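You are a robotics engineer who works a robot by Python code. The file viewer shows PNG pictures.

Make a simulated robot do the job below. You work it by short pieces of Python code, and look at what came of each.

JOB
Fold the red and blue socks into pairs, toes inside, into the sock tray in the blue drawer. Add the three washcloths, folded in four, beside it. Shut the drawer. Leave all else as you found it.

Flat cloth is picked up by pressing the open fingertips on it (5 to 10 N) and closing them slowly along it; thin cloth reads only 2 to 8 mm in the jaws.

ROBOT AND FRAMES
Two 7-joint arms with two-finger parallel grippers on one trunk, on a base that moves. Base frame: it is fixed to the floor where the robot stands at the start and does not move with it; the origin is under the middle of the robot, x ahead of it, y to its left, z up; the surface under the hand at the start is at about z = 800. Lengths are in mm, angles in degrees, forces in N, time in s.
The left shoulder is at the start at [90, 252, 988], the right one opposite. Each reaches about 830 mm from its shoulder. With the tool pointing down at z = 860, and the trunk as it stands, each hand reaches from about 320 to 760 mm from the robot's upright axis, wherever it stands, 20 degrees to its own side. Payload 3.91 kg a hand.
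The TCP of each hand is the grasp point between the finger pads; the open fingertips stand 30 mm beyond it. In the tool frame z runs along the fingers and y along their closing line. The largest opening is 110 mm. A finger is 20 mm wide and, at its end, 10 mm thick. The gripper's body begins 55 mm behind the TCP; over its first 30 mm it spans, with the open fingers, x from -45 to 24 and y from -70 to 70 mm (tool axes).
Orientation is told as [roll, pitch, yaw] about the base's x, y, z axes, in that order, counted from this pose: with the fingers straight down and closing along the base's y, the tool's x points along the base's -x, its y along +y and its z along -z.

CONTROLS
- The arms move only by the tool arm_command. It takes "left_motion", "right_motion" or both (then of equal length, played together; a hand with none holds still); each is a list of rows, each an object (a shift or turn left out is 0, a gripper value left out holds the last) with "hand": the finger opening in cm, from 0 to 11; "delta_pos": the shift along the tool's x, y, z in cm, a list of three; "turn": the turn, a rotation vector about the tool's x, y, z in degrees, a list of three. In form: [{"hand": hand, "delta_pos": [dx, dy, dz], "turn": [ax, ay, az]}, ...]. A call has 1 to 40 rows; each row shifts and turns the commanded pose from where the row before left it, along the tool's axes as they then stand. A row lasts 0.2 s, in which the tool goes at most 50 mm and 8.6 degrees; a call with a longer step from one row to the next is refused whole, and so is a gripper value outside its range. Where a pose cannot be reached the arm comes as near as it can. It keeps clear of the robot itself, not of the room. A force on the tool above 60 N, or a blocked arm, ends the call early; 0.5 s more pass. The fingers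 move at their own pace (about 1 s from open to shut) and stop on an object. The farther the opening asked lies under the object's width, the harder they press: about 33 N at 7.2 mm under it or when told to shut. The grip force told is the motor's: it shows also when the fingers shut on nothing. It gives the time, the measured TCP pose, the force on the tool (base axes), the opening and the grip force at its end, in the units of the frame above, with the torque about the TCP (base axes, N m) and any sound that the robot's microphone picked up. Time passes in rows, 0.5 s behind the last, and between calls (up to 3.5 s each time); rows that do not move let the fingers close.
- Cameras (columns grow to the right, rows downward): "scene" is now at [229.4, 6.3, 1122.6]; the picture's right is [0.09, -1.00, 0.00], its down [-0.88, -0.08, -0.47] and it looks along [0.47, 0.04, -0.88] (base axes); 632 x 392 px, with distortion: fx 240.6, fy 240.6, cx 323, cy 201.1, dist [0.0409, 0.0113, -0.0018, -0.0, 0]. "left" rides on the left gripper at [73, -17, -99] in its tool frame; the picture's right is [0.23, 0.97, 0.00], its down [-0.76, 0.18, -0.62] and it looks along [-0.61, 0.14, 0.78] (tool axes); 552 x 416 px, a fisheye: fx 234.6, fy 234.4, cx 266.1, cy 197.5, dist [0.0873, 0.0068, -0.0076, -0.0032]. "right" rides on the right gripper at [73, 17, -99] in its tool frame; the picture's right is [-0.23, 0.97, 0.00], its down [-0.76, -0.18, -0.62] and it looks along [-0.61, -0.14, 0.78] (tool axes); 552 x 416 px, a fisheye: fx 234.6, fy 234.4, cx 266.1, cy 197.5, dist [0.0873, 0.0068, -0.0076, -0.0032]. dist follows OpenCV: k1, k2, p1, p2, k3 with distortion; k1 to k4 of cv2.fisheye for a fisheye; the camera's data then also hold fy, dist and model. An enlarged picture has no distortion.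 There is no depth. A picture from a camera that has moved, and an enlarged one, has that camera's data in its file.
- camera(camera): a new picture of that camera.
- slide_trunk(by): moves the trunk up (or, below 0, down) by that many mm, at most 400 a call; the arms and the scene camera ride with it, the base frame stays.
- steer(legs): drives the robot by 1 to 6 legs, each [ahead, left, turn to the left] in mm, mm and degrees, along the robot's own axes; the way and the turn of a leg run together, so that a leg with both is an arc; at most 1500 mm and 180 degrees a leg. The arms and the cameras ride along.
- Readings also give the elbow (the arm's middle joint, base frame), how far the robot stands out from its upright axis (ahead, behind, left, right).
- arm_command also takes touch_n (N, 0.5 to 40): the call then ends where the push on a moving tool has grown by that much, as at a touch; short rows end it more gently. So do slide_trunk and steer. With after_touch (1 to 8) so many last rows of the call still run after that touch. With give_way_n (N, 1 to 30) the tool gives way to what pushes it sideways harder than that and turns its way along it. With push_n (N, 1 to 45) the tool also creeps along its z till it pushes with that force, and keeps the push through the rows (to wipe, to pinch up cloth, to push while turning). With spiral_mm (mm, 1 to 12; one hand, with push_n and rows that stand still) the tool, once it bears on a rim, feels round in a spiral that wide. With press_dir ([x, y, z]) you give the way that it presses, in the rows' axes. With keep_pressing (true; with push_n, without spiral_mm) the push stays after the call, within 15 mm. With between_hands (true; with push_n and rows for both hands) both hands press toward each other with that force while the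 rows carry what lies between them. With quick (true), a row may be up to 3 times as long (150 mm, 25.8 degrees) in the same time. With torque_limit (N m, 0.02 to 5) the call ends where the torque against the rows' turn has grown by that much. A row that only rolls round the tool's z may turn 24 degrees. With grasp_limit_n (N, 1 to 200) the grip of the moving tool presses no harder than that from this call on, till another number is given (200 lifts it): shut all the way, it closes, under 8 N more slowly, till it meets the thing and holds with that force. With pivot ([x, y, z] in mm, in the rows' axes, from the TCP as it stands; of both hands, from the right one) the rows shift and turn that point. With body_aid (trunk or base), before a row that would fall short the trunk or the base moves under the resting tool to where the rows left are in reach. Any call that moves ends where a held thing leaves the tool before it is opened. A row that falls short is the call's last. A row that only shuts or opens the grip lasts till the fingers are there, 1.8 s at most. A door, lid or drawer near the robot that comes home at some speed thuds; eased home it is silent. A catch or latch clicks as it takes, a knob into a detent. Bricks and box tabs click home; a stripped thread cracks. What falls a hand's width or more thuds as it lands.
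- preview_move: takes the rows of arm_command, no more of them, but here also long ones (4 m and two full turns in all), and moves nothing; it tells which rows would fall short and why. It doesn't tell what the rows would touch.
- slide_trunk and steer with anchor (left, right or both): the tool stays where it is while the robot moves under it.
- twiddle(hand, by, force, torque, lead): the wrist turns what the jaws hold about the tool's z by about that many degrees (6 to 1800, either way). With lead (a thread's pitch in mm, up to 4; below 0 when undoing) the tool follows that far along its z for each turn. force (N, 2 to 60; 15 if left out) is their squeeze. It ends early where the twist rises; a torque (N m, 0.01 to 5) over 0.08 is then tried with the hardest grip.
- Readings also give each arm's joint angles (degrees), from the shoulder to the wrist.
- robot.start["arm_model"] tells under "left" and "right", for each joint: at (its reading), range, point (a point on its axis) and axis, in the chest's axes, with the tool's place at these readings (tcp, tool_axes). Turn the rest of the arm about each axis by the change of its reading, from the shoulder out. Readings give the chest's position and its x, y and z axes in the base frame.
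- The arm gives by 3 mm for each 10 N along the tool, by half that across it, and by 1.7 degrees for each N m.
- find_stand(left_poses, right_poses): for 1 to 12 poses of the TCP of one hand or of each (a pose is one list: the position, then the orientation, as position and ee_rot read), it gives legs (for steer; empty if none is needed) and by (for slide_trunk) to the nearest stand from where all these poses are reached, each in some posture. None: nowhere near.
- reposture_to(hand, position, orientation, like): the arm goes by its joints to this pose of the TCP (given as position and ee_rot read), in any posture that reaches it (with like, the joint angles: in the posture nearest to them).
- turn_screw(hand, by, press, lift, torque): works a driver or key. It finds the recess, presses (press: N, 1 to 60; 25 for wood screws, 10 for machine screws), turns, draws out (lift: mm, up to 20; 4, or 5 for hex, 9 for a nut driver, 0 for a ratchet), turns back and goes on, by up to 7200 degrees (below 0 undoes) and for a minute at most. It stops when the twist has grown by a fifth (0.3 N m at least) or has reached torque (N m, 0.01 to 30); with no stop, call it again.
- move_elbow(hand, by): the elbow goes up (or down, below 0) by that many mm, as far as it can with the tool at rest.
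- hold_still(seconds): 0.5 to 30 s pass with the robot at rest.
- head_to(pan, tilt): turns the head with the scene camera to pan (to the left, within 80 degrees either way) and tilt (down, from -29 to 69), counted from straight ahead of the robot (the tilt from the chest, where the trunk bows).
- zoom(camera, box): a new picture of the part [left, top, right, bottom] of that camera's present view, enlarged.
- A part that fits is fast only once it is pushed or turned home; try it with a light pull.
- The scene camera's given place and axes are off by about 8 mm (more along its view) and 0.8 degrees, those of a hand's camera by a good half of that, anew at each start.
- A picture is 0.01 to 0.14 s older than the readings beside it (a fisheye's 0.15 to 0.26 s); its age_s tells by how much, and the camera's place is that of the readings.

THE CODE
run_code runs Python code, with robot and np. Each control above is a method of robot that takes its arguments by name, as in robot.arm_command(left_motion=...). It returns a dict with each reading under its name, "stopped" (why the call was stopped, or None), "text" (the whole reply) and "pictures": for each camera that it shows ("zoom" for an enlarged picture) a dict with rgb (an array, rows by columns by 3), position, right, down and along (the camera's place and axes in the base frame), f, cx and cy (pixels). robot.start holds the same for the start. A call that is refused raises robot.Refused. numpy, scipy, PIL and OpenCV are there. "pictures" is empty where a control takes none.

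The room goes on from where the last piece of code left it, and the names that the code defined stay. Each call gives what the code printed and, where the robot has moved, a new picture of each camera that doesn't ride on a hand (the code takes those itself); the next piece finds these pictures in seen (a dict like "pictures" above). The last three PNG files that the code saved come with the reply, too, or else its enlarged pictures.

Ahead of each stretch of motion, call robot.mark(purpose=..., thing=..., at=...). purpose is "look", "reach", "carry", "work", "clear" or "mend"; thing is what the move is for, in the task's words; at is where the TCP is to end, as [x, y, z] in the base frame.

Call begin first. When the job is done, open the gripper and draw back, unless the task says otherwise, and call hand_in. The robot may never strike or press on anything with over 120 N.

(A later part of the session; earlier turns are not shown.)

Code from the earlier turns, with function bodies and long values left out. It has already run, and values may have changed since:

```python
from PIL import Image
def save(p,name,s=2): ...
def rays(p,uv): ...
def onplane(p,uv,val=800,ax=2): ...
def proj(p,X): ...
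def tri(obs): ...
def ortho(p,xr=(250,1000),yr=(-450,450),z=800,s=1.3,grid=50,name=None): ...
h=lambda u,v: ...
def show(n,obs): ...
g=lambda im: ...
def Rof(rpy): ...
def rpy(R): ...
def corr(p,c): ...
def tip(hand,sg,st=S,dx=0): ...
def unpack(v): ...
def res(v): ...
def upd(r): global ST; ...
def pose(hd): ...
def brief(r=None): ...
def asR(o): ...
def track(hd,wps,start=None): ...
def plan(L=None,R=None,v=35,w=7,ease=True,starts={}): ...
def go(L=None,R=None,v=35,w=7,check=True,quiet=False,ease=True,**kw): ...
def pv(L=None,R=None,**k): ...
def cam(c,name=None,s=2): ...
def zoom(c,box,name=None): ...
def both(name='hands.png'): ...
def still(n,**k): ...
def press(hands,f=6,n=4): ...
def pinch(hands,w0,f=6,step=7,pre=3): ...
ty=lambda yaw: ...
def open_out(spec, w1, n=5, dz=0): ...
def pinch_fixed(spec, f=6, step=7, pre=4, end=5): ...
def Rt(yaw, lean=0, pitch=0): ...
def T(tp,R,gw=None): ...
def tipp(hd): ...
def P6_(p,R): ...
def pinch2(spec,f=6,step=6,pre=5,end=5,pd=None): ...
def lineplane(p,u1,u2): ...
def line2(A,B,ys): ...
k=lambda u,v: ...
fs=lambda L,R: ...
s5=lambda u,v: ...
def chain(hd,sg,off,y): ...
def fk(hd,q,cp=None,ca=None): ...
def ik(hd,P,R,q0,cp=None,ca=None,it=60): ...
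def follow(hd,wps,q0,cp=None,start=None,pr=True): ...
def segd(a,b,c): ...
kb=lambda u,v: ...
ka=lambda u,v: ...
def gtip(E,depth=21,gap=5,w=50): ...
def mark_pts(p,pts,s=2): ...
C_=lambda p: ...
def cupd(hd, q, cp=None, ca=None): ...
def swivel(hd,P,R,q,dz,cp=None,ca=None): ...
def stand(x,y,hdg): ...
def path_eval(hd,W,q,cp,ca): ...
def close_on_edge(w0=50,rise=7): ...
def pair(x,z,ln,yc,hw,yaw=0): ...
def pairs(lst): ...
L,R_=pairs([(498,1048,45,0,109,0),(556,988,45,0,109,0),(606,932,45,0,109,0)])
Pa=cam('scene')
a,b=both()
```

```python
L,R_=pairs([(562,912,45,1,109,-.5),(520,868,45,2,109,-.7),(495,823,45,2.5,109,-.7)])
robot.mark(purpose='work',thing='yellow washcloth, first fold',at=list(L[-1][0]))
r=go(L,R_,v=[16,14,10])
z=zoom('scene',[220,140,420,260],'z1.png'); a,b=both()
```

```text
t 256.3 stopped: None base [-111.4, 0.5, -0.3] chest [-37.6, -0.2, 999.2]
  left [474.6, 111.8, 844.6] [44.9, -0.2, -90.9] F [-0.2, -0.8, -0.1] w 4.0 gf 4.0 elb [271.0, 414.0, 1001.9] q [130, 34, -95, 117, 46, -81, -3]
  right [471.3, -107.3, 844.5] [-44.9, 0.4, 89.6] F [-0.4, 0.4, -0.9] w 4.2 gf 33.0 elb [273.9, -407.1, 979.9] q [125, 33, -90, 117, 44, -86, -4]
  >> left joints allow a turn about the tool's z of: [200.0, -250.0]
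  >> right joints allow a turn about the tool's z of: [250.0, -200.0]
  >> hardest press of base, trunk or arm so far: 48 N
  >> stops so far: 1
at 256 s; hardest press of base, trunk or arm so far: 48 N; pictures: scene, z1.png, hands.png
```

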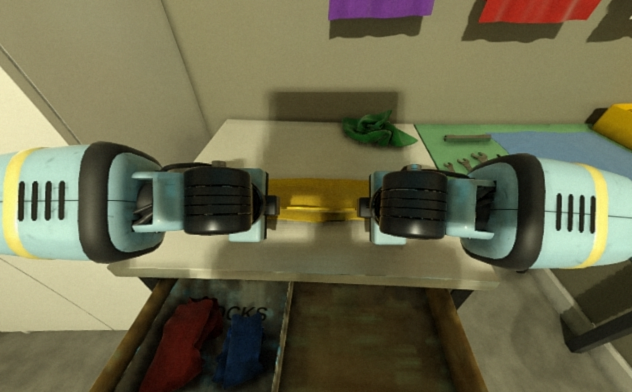

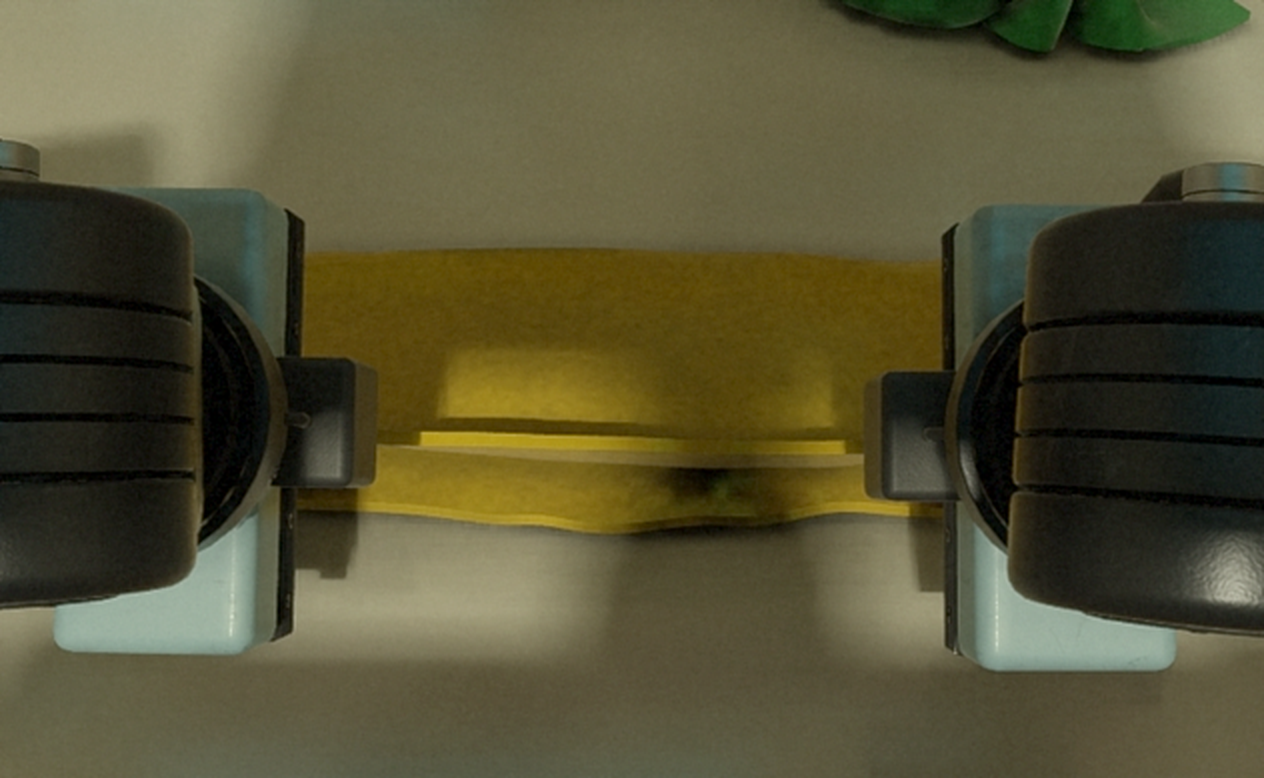

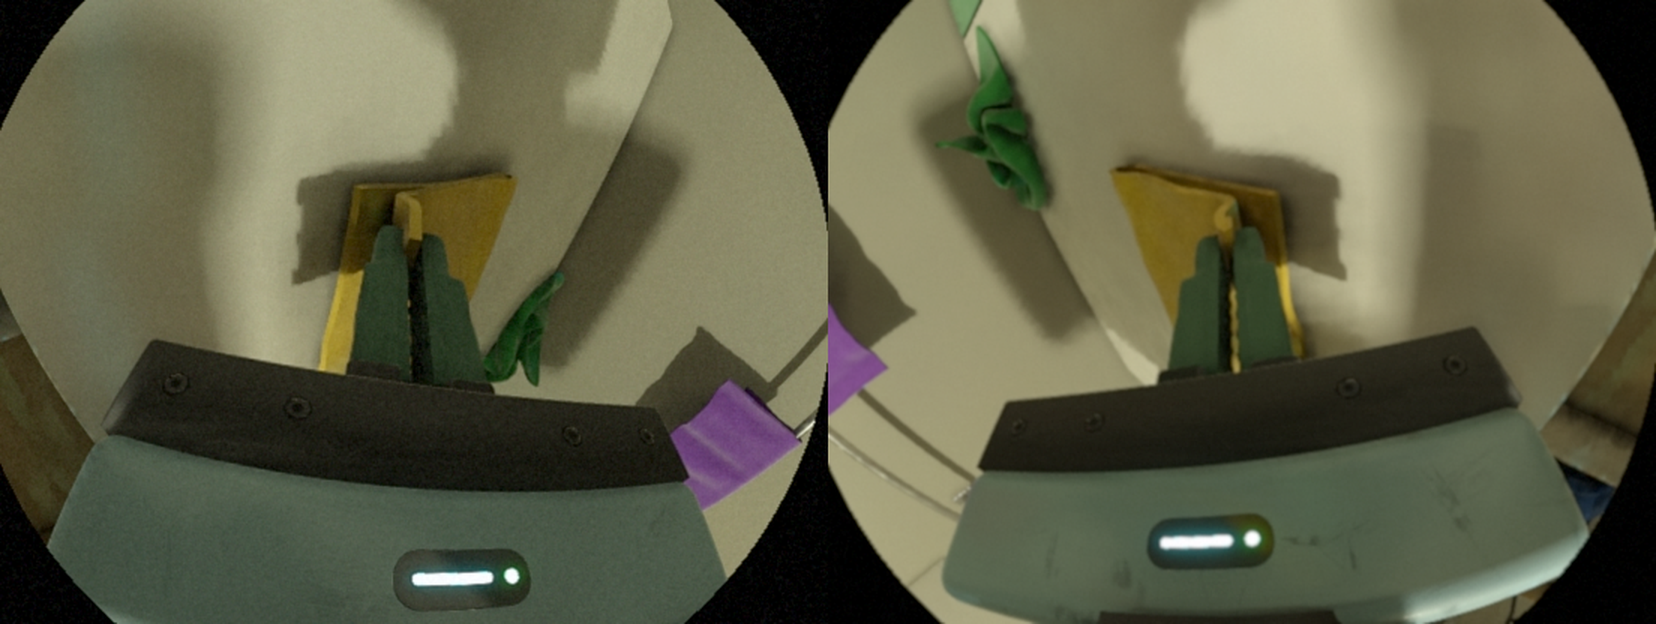

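```python
brief()
ps=cam('scene','scene.png')
both()
```

```text
t 256.3 stopped: None base [-111.4, 0.5, -0.3] chest [-37.6, -0.2, 999.2]
  left [474.6, 111.8, 844.6] [44.9, -0.2, -90.9] F [-0.2, -0.8, -0.1] w 4.0 gf 4.0 elb [271.0, 414.0, 1001.9] q [130, 34, -95, 117, 46, -81, -3]
  right [471.3, -107.3, 844.5] [-44.9, 0.4, 89.6] F [-0.4, 0.4, -0.9] w 4.2 gf 33.0 elb [273.9, -407.1, 979.9] q [125, 33, -90, 117, 44, -86, -4]
  >> left joints allow a turn about the tool's z of: [200.0, -250.0]
  >> right joints allow a turn about the tool's z of: [250.0, -200.0]
  >> hardest press of base, trunk or arm so far: 48 N
  >> stops so far: 1
at 256 s; hardest press of base, trunk or arm so far: 48 N; pictures: scene.png, hands.png
```

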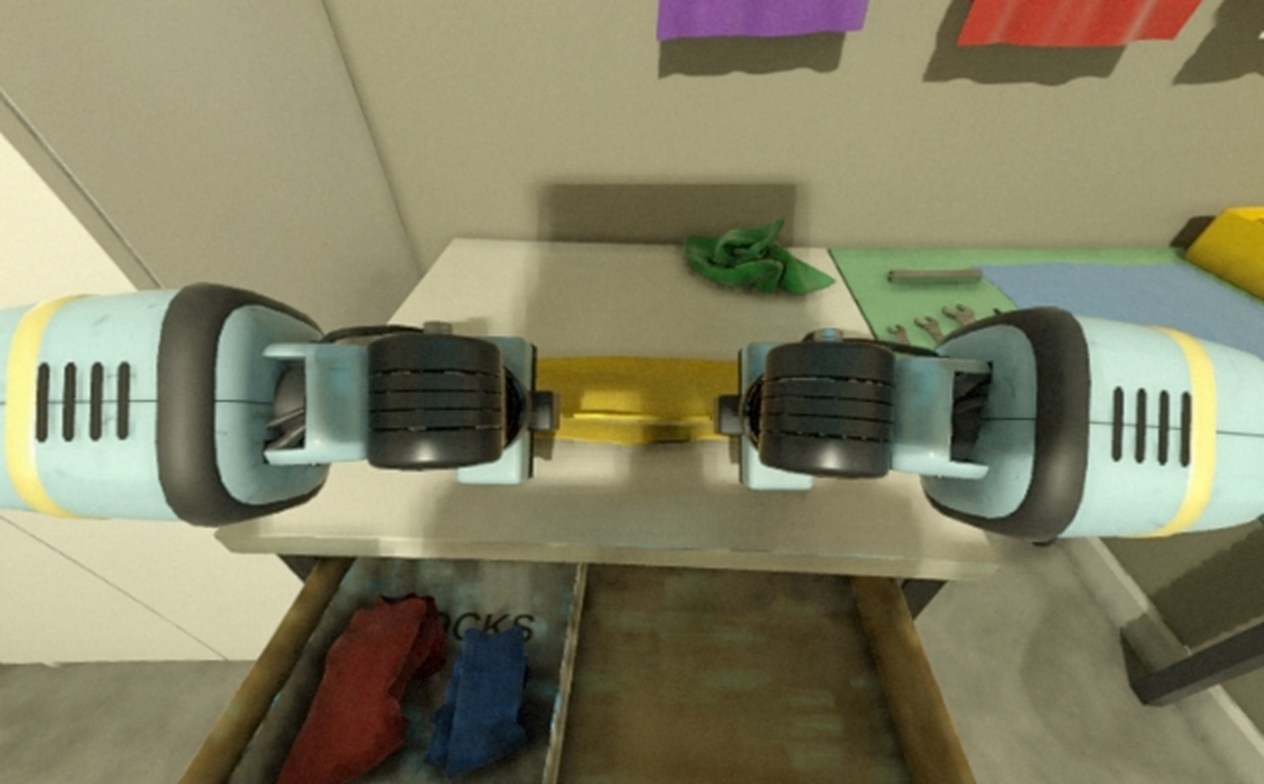

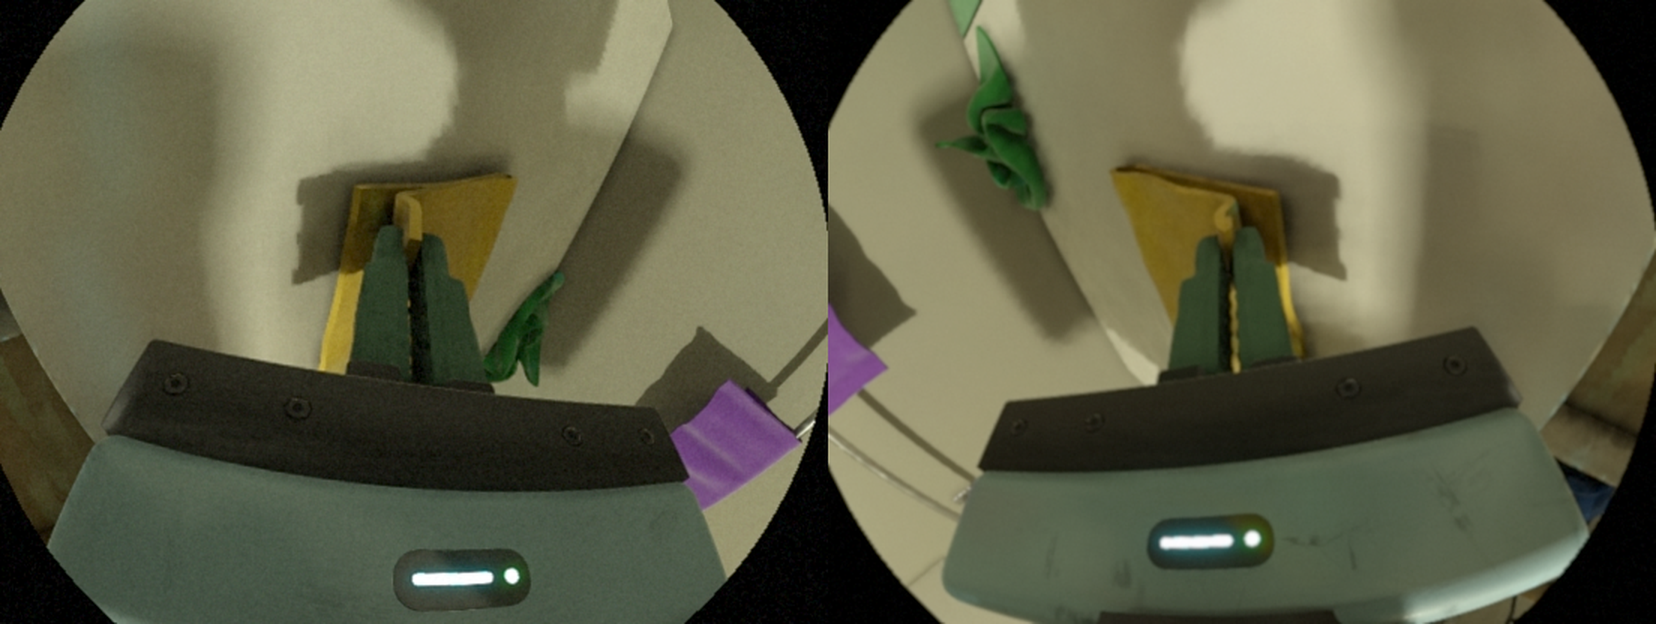

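```python
robot.mark(purpose='clear',thing='yellow washcloth',at=[440,110,880])
L1,R1=pair(495,819,45,2,109)
def back(wp,d,gw,up=0): return (wp[0]-d*wp[1][:,2]+np.array([0,0,up]),wp[1],gw)
L=[back(L1,0,None),back(L1,0,16,4),back(L1,0,16,4.2),back(L1,32,16,-2)]
R=[back(R1,0,None),back(R1,0,16,4),back(R1,0,16,4.2),back(R1,32,16,-2)]
m={}
for hd,W in(('left',L1),('right',R1)):
    p,Rm=pose(hd)
    up=Rm.T@np.array([0,0,1.]); bk=Rm.T@np.array([-1.,0,0])
    rows=[{'delta_pos':(-0.4*up).tolist()},{'hand':1.6,'delta_pos':(0.2*up-0.1*bk).tolist()},{'hand':1.6,'delta_pos':(0.2*up-0.1*bk).tolist()},{'hand':1.6},
          {'delta_pos':(0.7*bk+0.3*up).tolist()},{'delta_pos':(1.0*bk+0.6*up).tolist()},{'delta_pos':(1.2*bk+1.2*up).tolist()},{'delta_pos':(1.0*bk+1.8*up).tolist()}]
    m[hd+'_motion']=rows
upd(robot.arm_command(**m)); brief()
a,b=both()
```

```text
t 258.5 stopped: None base [-111.3, 0.5, -0.3] chest [-37.2, -0.3, 999.0]
  left [438.1, 111.6, 883.8] [44.8, -0.2, -90.9] F [0.0, -0.4, -0.4] w 16.1 gf 0.1 elb [264.9, 420.1, 1024.9] q [134, 36, -92, 124, 52, -87, 0]
  right [434.8, -106.9, 883.5] [-44.8, 0.4, 89.7] F [-0.1, 0.3, -1.0] w 16.1 gf 0.1 elb [272.0, -412.0, 998.1] q [128, 34, -86, 124, 49, -93, -2]
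  >> left joints allow a turn about the tool's z of: [190.0, -210.0]
  >> right joints allow a turn about the tool's z of: [200.0, -190.0]
  >> hardest press of base, trunk or arm so far: 48 N
  >> stops so far: 1
at 259 s; hardest press of base, trunk or arm so far: 48 N; pictures: scene, hands.png
```

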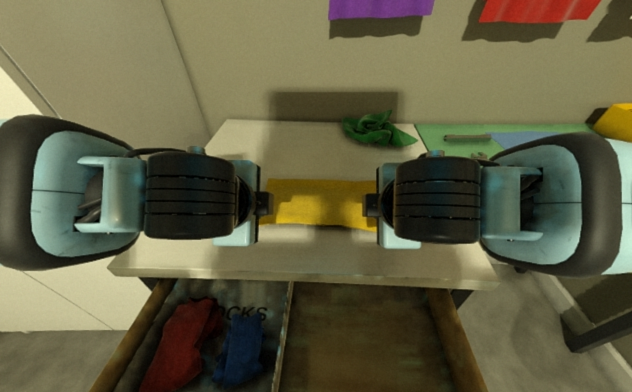

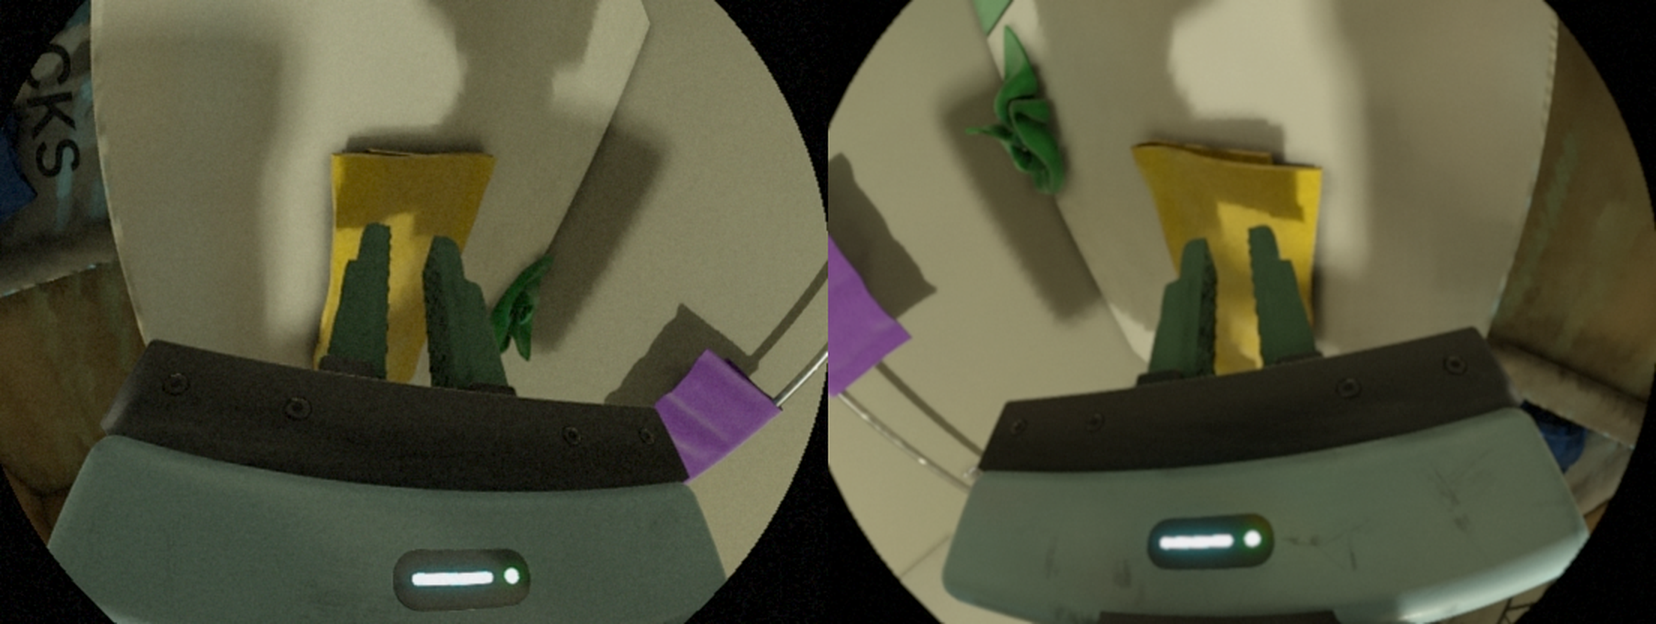

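```python
print('L top near',onplane(a,[ka(333,154)],806).round(), 'L low',onplane(a,[ka(366,149)],804).round(),'L fold',onplane(a,[ka(493,155)],808).round())
print('R top near',onplane(b,[kb(1321,169)],806).round(), 'R low',onplane(b,[kb(1271,154)],804).round(),'R fold',onplane(b,[kb(1134,146)],808).round())
ps=cam('scene')
o1=ortho(a,(400,680),(-60,200),806,2.2,20,'o1.png'); o2=ortho(b,(400,680),(-200,60),806,2.2,20,'o2.png');o3=ortho(ps,(400,680),(-150,150),806,2.2,20,'o3.png')
Image.fromarray(np.hstack([np.array(Image.open(f'o{i}.png')) for i in(1,2,3)])).save('o.png')
```

```text
L top near [[463. 130. 806.]] L low [[485. 130. 804.]] L fold [[616. 122. 808.]]
R top near [[ 447. -123.  806.]] R low [[ 478. -128.  804.]] R fold [[ 612. -134.  808.]]
at 259 s; hardest press of base, trunk or arm so far: 48 N; pictures: o2.png, o3.png, o.png
```

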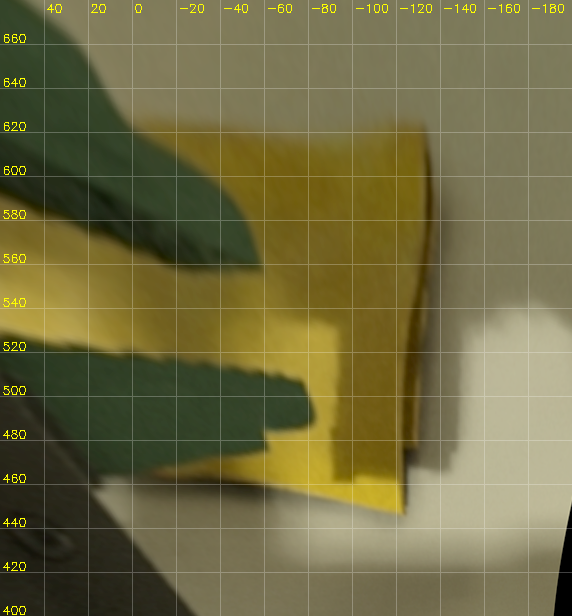

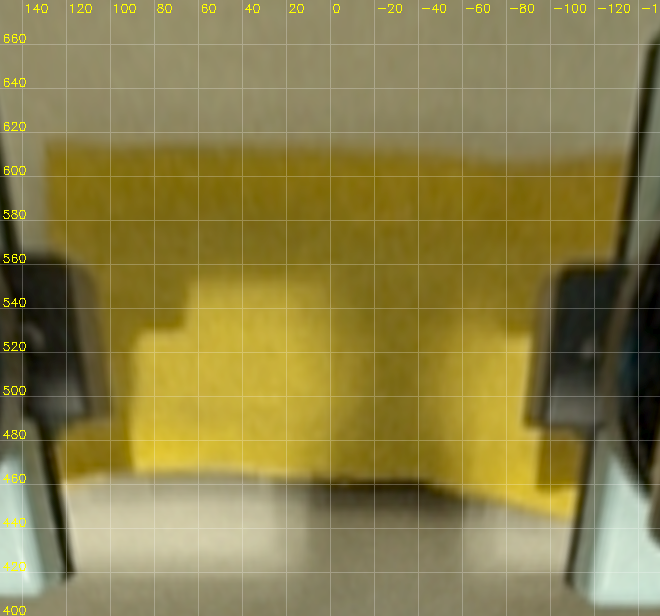

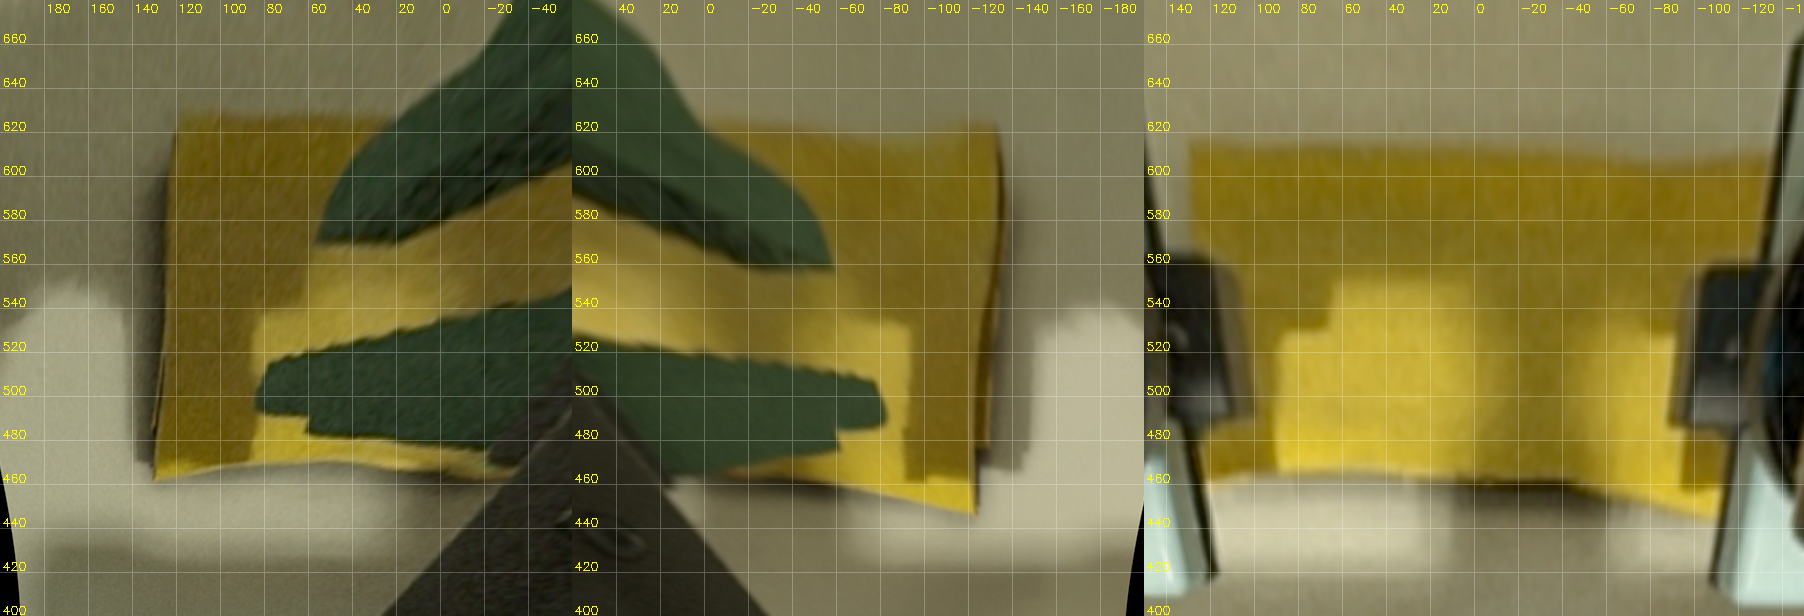

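```python
robot.mark(purpose='reach',thing='yellow washcloth',at=[542,-2,838])
L=[T([500,70,880],Rt(-50,-22),50),T([542,-2,850],Rt(-2),86)]
R=[T([450,-250,890],Rt(90,55),16),T([430,-390,930],Rt(90,65),30)]
pv(L,R)
go(L,R)
a=cam('left','l.png'); ortho(a,(400,680),(-160,160),806,2.2,20,'o1.png');
```

```text
16 rows: every row is in reach
t 262.2 stopped: None base [-111.4, 0.5, -0.3] chest [-37.6, -0.2, 999.1]
  left [541.8, -2.2, 880.5] [-0.1, 0.1, -1.8] F [0.1, -0.4, -0.4] w 86.0 gf 0.1 elb [305.2, 191.1, 1023.1] q [132, -5, -82, 39, 88, -99, 43]
  right [401.6, -389.9, 942.6] [-64.7, 0.0, 89.7] F [-0.3, 0.3, -1.0] w 30.1 gf 0.1 elb [-5.9, -586.1, 991.0] q [125, 92, -81, 138, 43, -54, -28]
  >> left joints allow a turn about the tool's z of: [210.0, -130.0]
  >> right joints allow a turn about the tool's z of: [200.0, -140.0]
  >> hardest press of base, trunk or arm so far: 48 N
  >> stops so far: 1
at 262 s; hardest press of base, trunk or arm so far: 48 N; pictures: scene, l.png, o1.png
```

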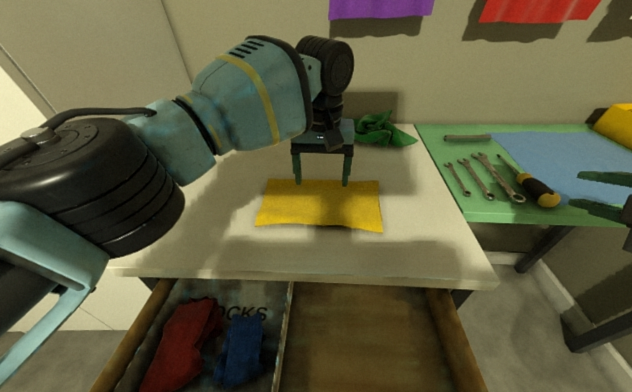

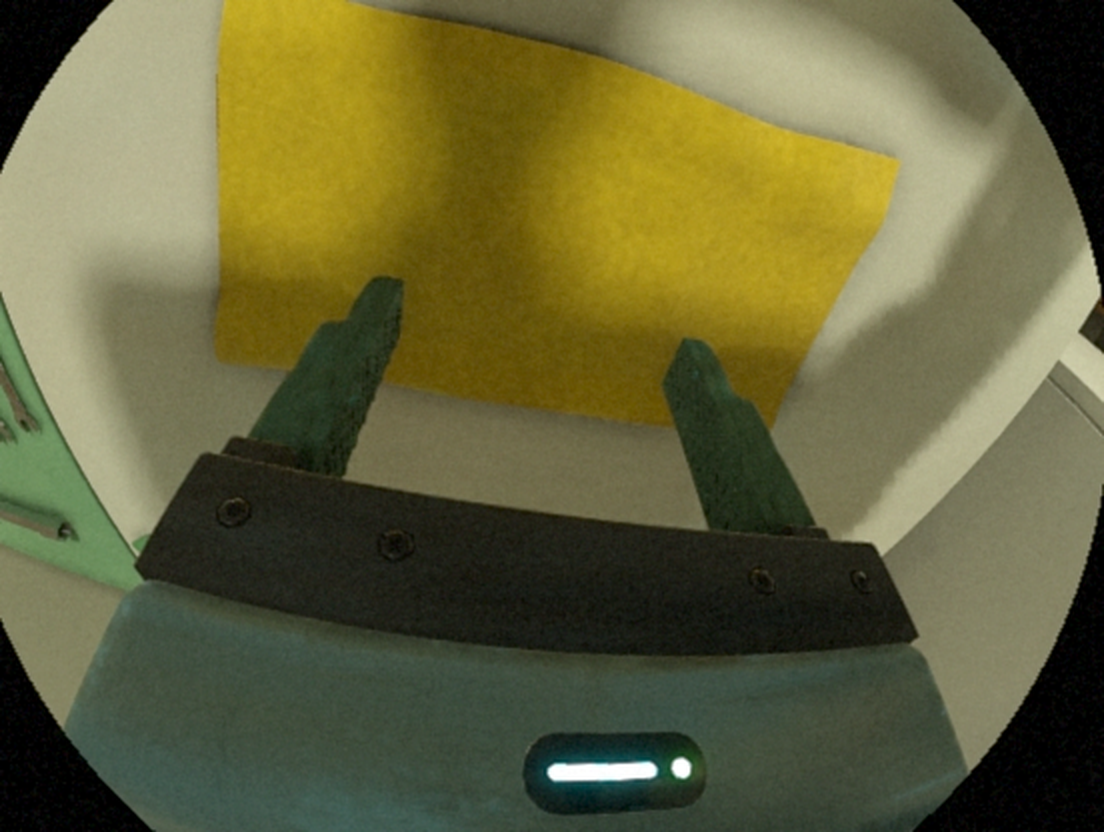

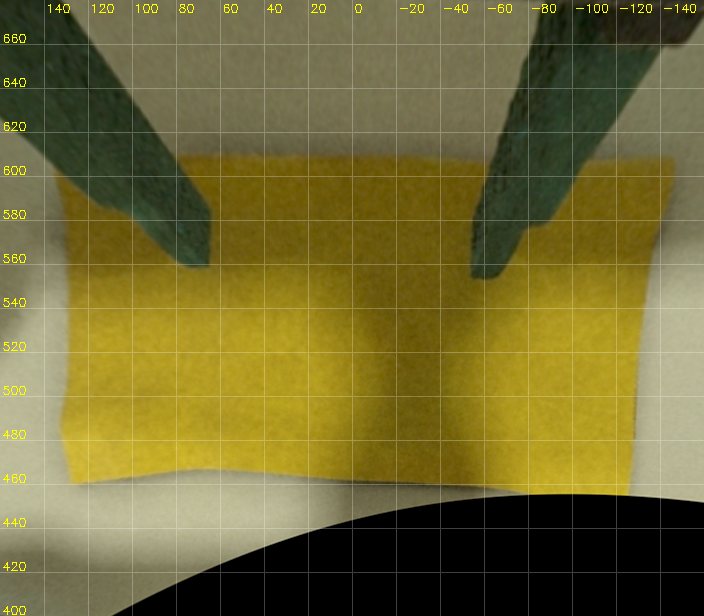

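```python
go(L=[T([540,-2,812],Rt(-2),86)],v=15,quiet=True)
r=pinch2({'left':0},f=7,step=6,pre=5); brief()
a=cam('left','l.png')
robot.mark(purpose='work',thing='yellow washcloth',at=[535,-2,900])
go(L=[T([535,-2,865],Rt(-2),None)],v=15)
a=cam('left','l2.png'); z=zoom('scene',(230,120,410,260),'z.png')
```

```text
t 268.0 stopped: None base [-111.4, 0.5, -0.3] chest [-38.1, -0.2, 999.1]
  left [540.2, -1.9, 837.5] [-0.2, -0.4, -2.6] F [-0.1, -0.1, 7.2] w 11.2 gf 33.6 elb [308.9, 202.8, 1000.9] q [128, -3, -84, 44, 87, -95, 45]
  right [400.9, -390.0, 942.5] [-64.8, 0.0, 89.7] F [-0.2, 0.3, -1.0] w 30.1 gf 0.0 elb [-5.9, -586.1, 991.0] q [125, 92, -81, 138, 43, -54, -28]
  >> left_mean force: [-0.16, -0.54, 6.27]
  >> right_mean force: [-0.2, 0.29, -1.01]
  >> left joints allow a turn about the tool's z of: [210.0, -120.0]
  >> hardest press of base, trunk or arm so far: 48 N
  >> stops so far: 1
t 269.5 stopped: None base [-111.4, 0.5, -0.3] chest [-37.5, -0.3, 999.0]
  left [535.4, -1.8, 891.2] [0.2, 0.3, -1.8] F [0.0, -0.4, -0.7] w 11.0 gf 32.7 elb [306.0, 195.9, 1027.9] q [133, -4, -81, 42, 88, -100, 45]
  right [401.4, -390.1, 942.3] [-64.7, 0.0, 89.7] F [-0.3, 0.3, -1.0] w 30.1 gf 0.0 elb [-5.9, -586.1, 991.0] q [125, 92, -81, 138, 43, -54, -28]
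  >> left joints allow a turn about the tool's z of: [210.0, -120.0]
  >> hardest press of base, trunk or arm so far: 48 N
  >> stops so far: 1
at 269 s; hardest press of base, trunk or arm so far: 48 N; pictures: scene, l.png, l2.png, z.png
```

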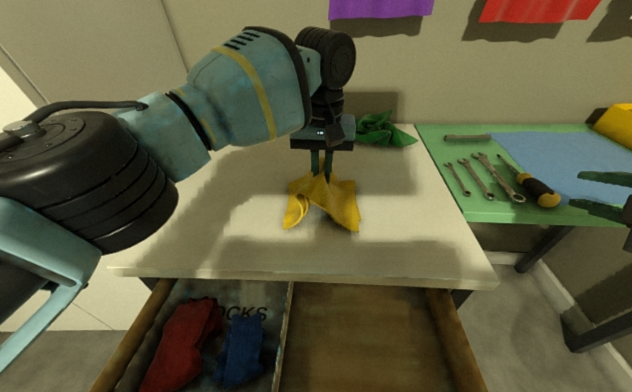

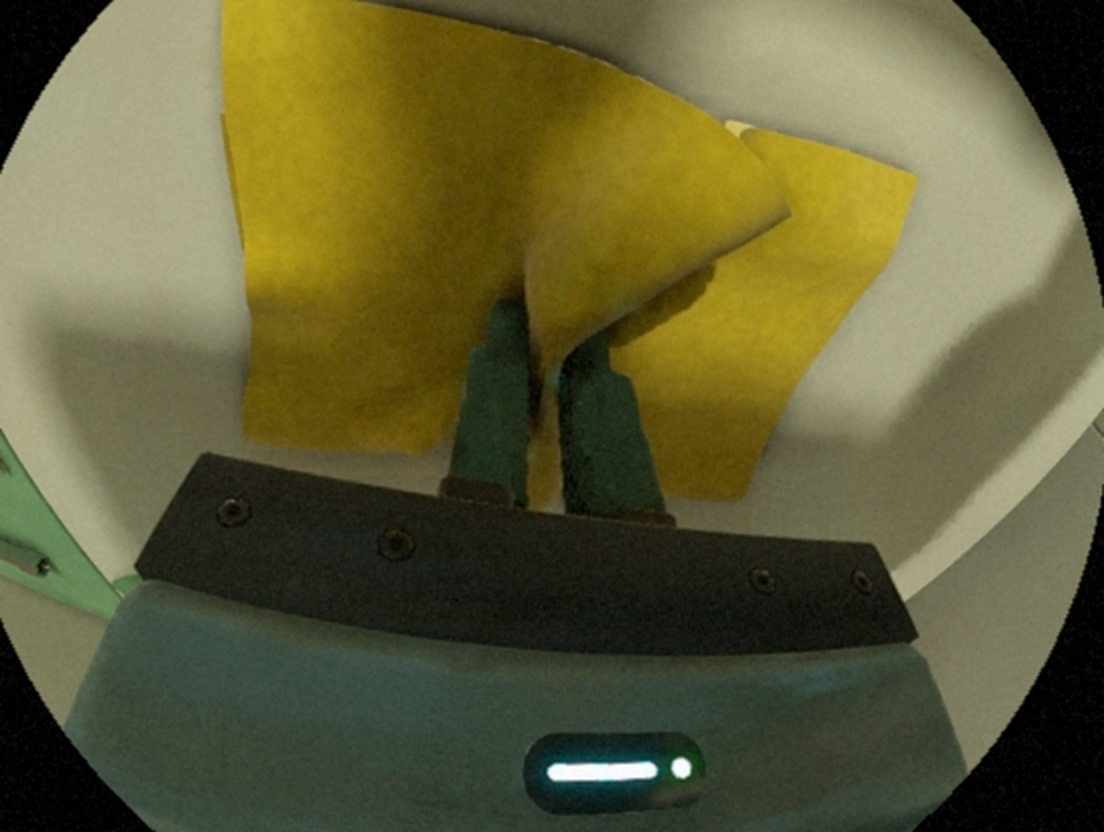

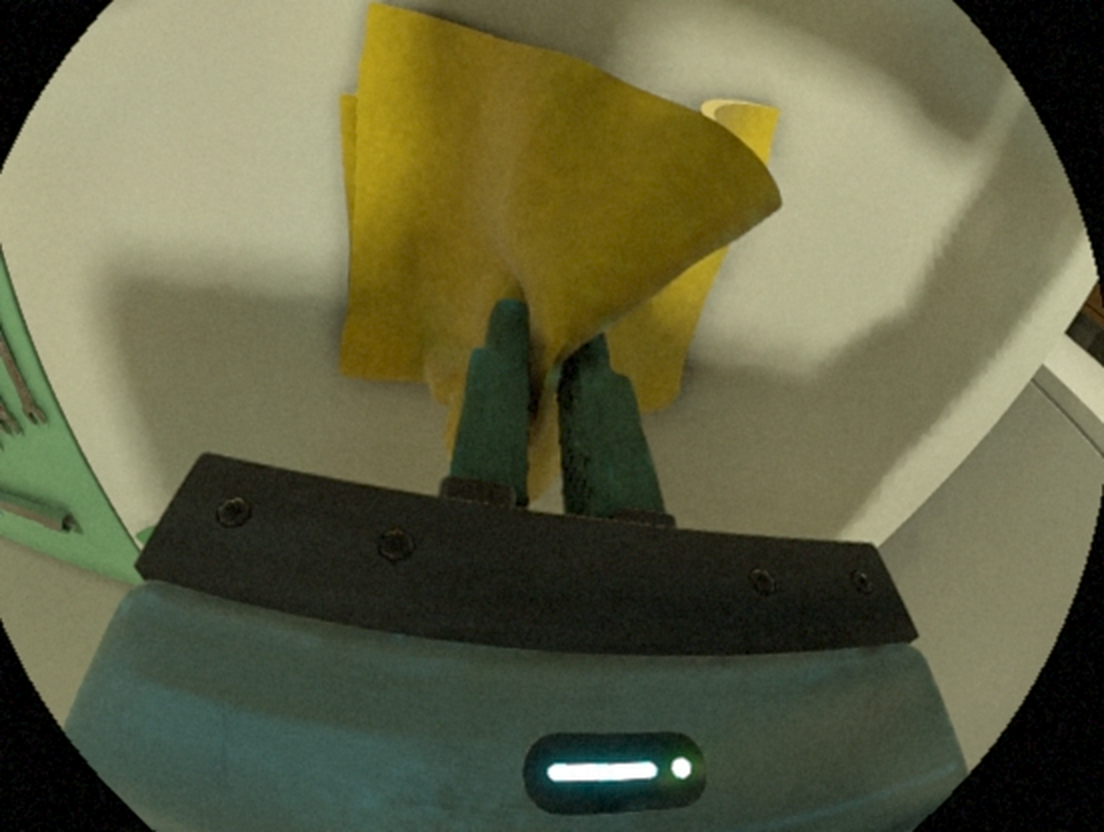

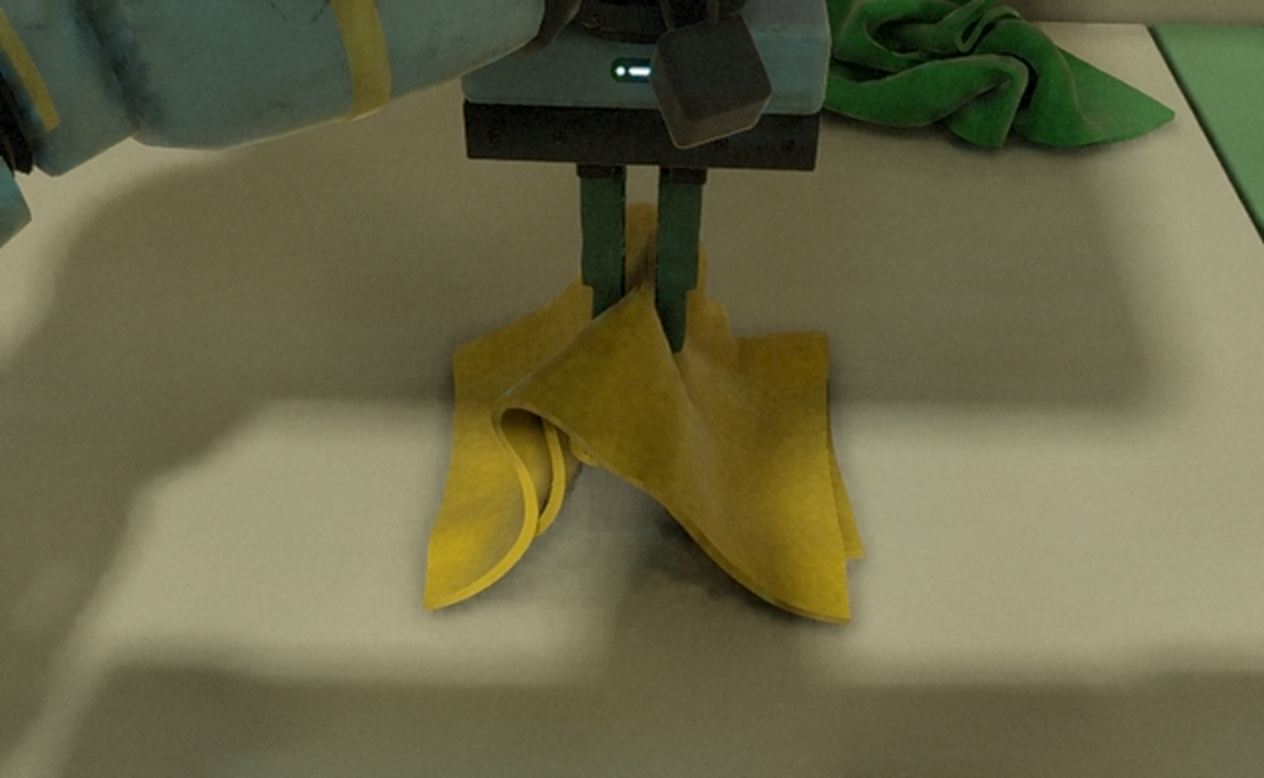

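```python
path=[T([520,-10,915],Rt(-2),None),T([400,-90,920],Rt(-2),None),T([272,-165,900],Rt(-2,5),None),T([272,-190,790],Rt(-2,10),None),T([272,-170,740],Rt(-2,25),None),T([272,-115,690],Rt(-2,42),None)]
pv(L=path)
robot.mark(purpose='carry',thing='yellow washcloth',at=[272,-165,930])
r=go(L=path[:3],v=30)
a=cam('left','l.png'); b=cam('right','r.png'); ps=cam('scene','s.png')
```

```text
19 rows: left hand would fall short: row 11, 12, 13 (row 11: the arm would meet the robot's body; short by 4.0 mm and 0.0 degrees; another posture of the arm reaches the last pose; with body_aid the robot looks for a place from which the rows are in reach)
t 273.2 stopped: None base [-111.4, 0.5, -0.3] chest [-37.6, -0.3, 998.8]
  left [273.0, -162.9, 931.0] [-4.8, 0.3, -1.9] F [0.0, -0.3, -0.6] w 11.0 gf 32.7 elb [267.0, 161.1, 1130.9] q [153, -10, -92, 85, 117, -81, 92]
  right [401.4, -390.1, 942.4] [-64.7, 0.0, 89.7] F [-0.4, 0.4, -0.6] w 30.1 gf 0.0 elb [-5.9, -586.1, 991.0] q [126, 92, -81, 138, 43, -54, -28]
  >> left joints allow a turn about the tool's z of: [10.0, -80.0]
  >> hardest press of base, trunk or arm so far: 48 N
  >> stops so far: 1
at 274 s; hardest press of base, trunk or arm so far: 48 N; pictures: scene, l.png, r.png, s.png
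```

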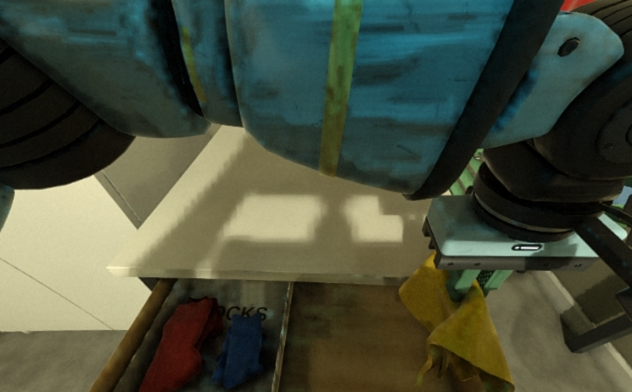

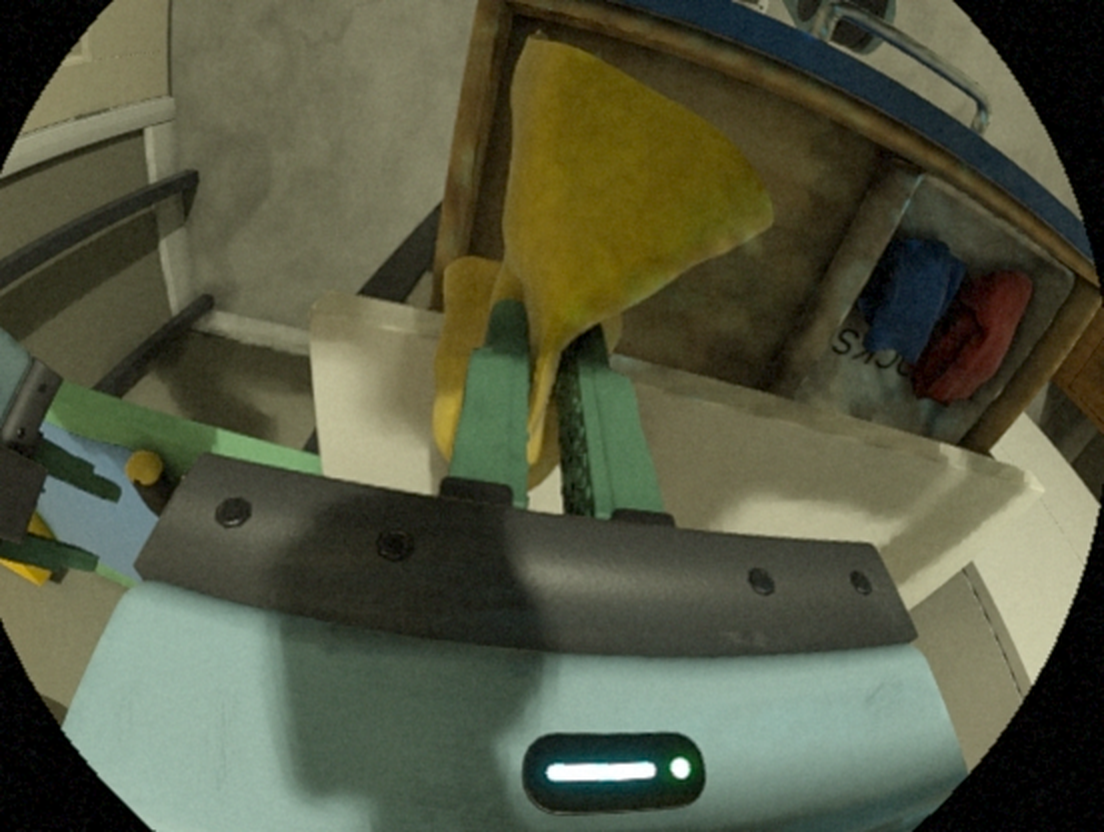

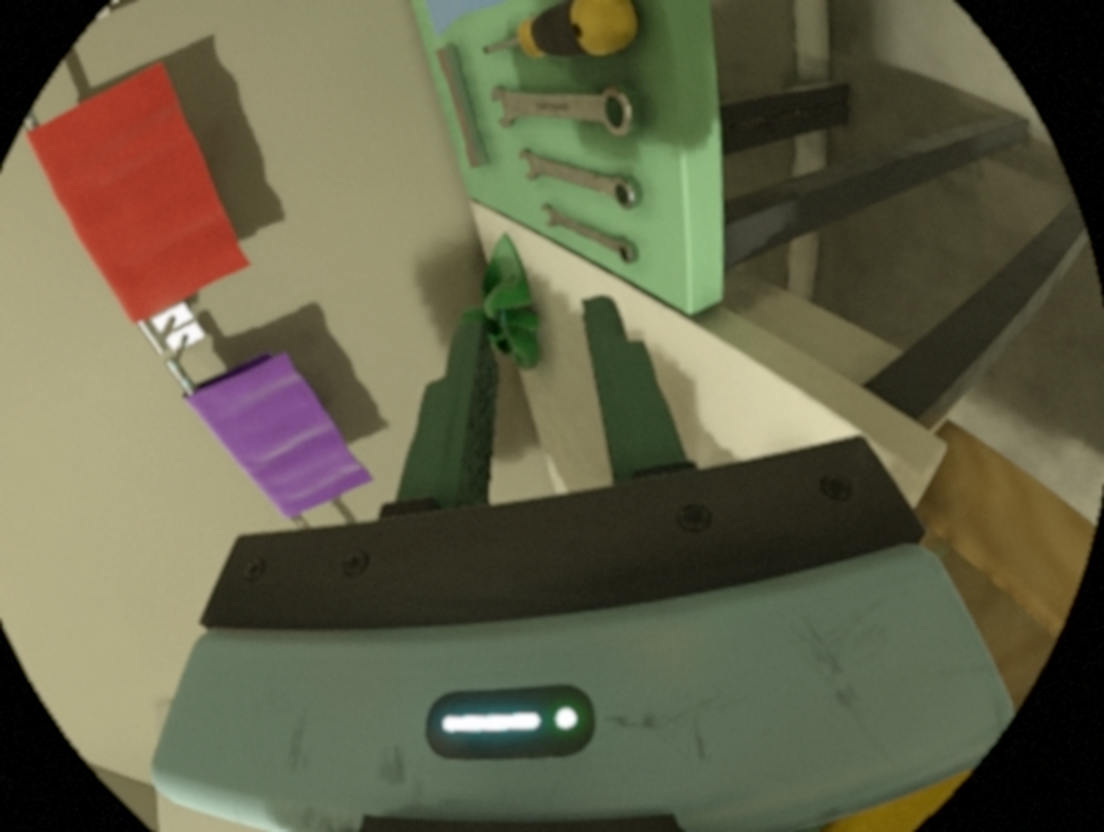

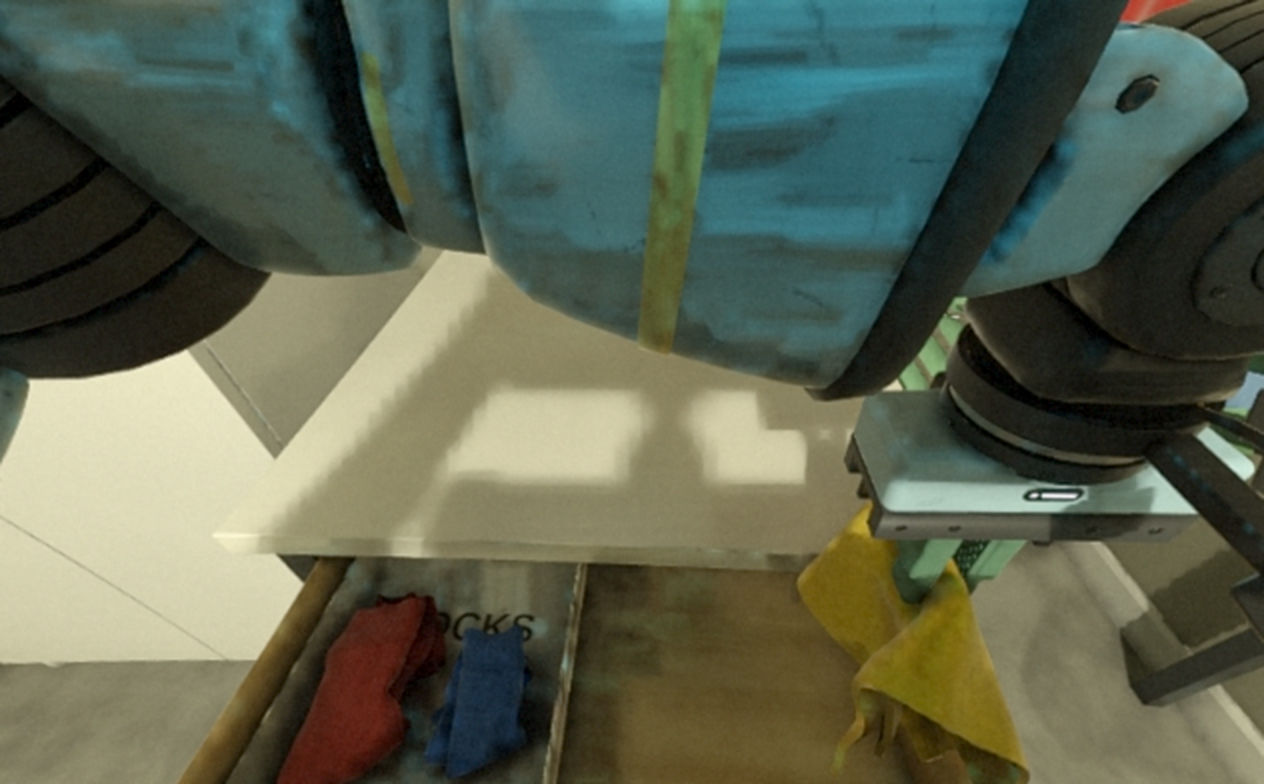

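```python
z=zoom('scene',(370,232,570,392),'z.png')
zz=zoom('left',(190,0,420,240),'z2.png')
# drawer's inner front wall
print(onplane(a,[h(512,12),h(890,140),h(1085,280)],750).round(), onplane(a,[h(447,310),h(620,355),h(1020,470)],800).round())
```

```text
[[ 172. -208.  750.]
 [ 176.   19.  750.]
 [ 188.  268.  750.]] [[ 328. -212.  800.]
 [ 334. -113.  800.]
 [ 354.  281.  800.]]
at 275 s; hardest press of base, trunk or arm so far: 48 N; pictures: z.png, z2.png
```

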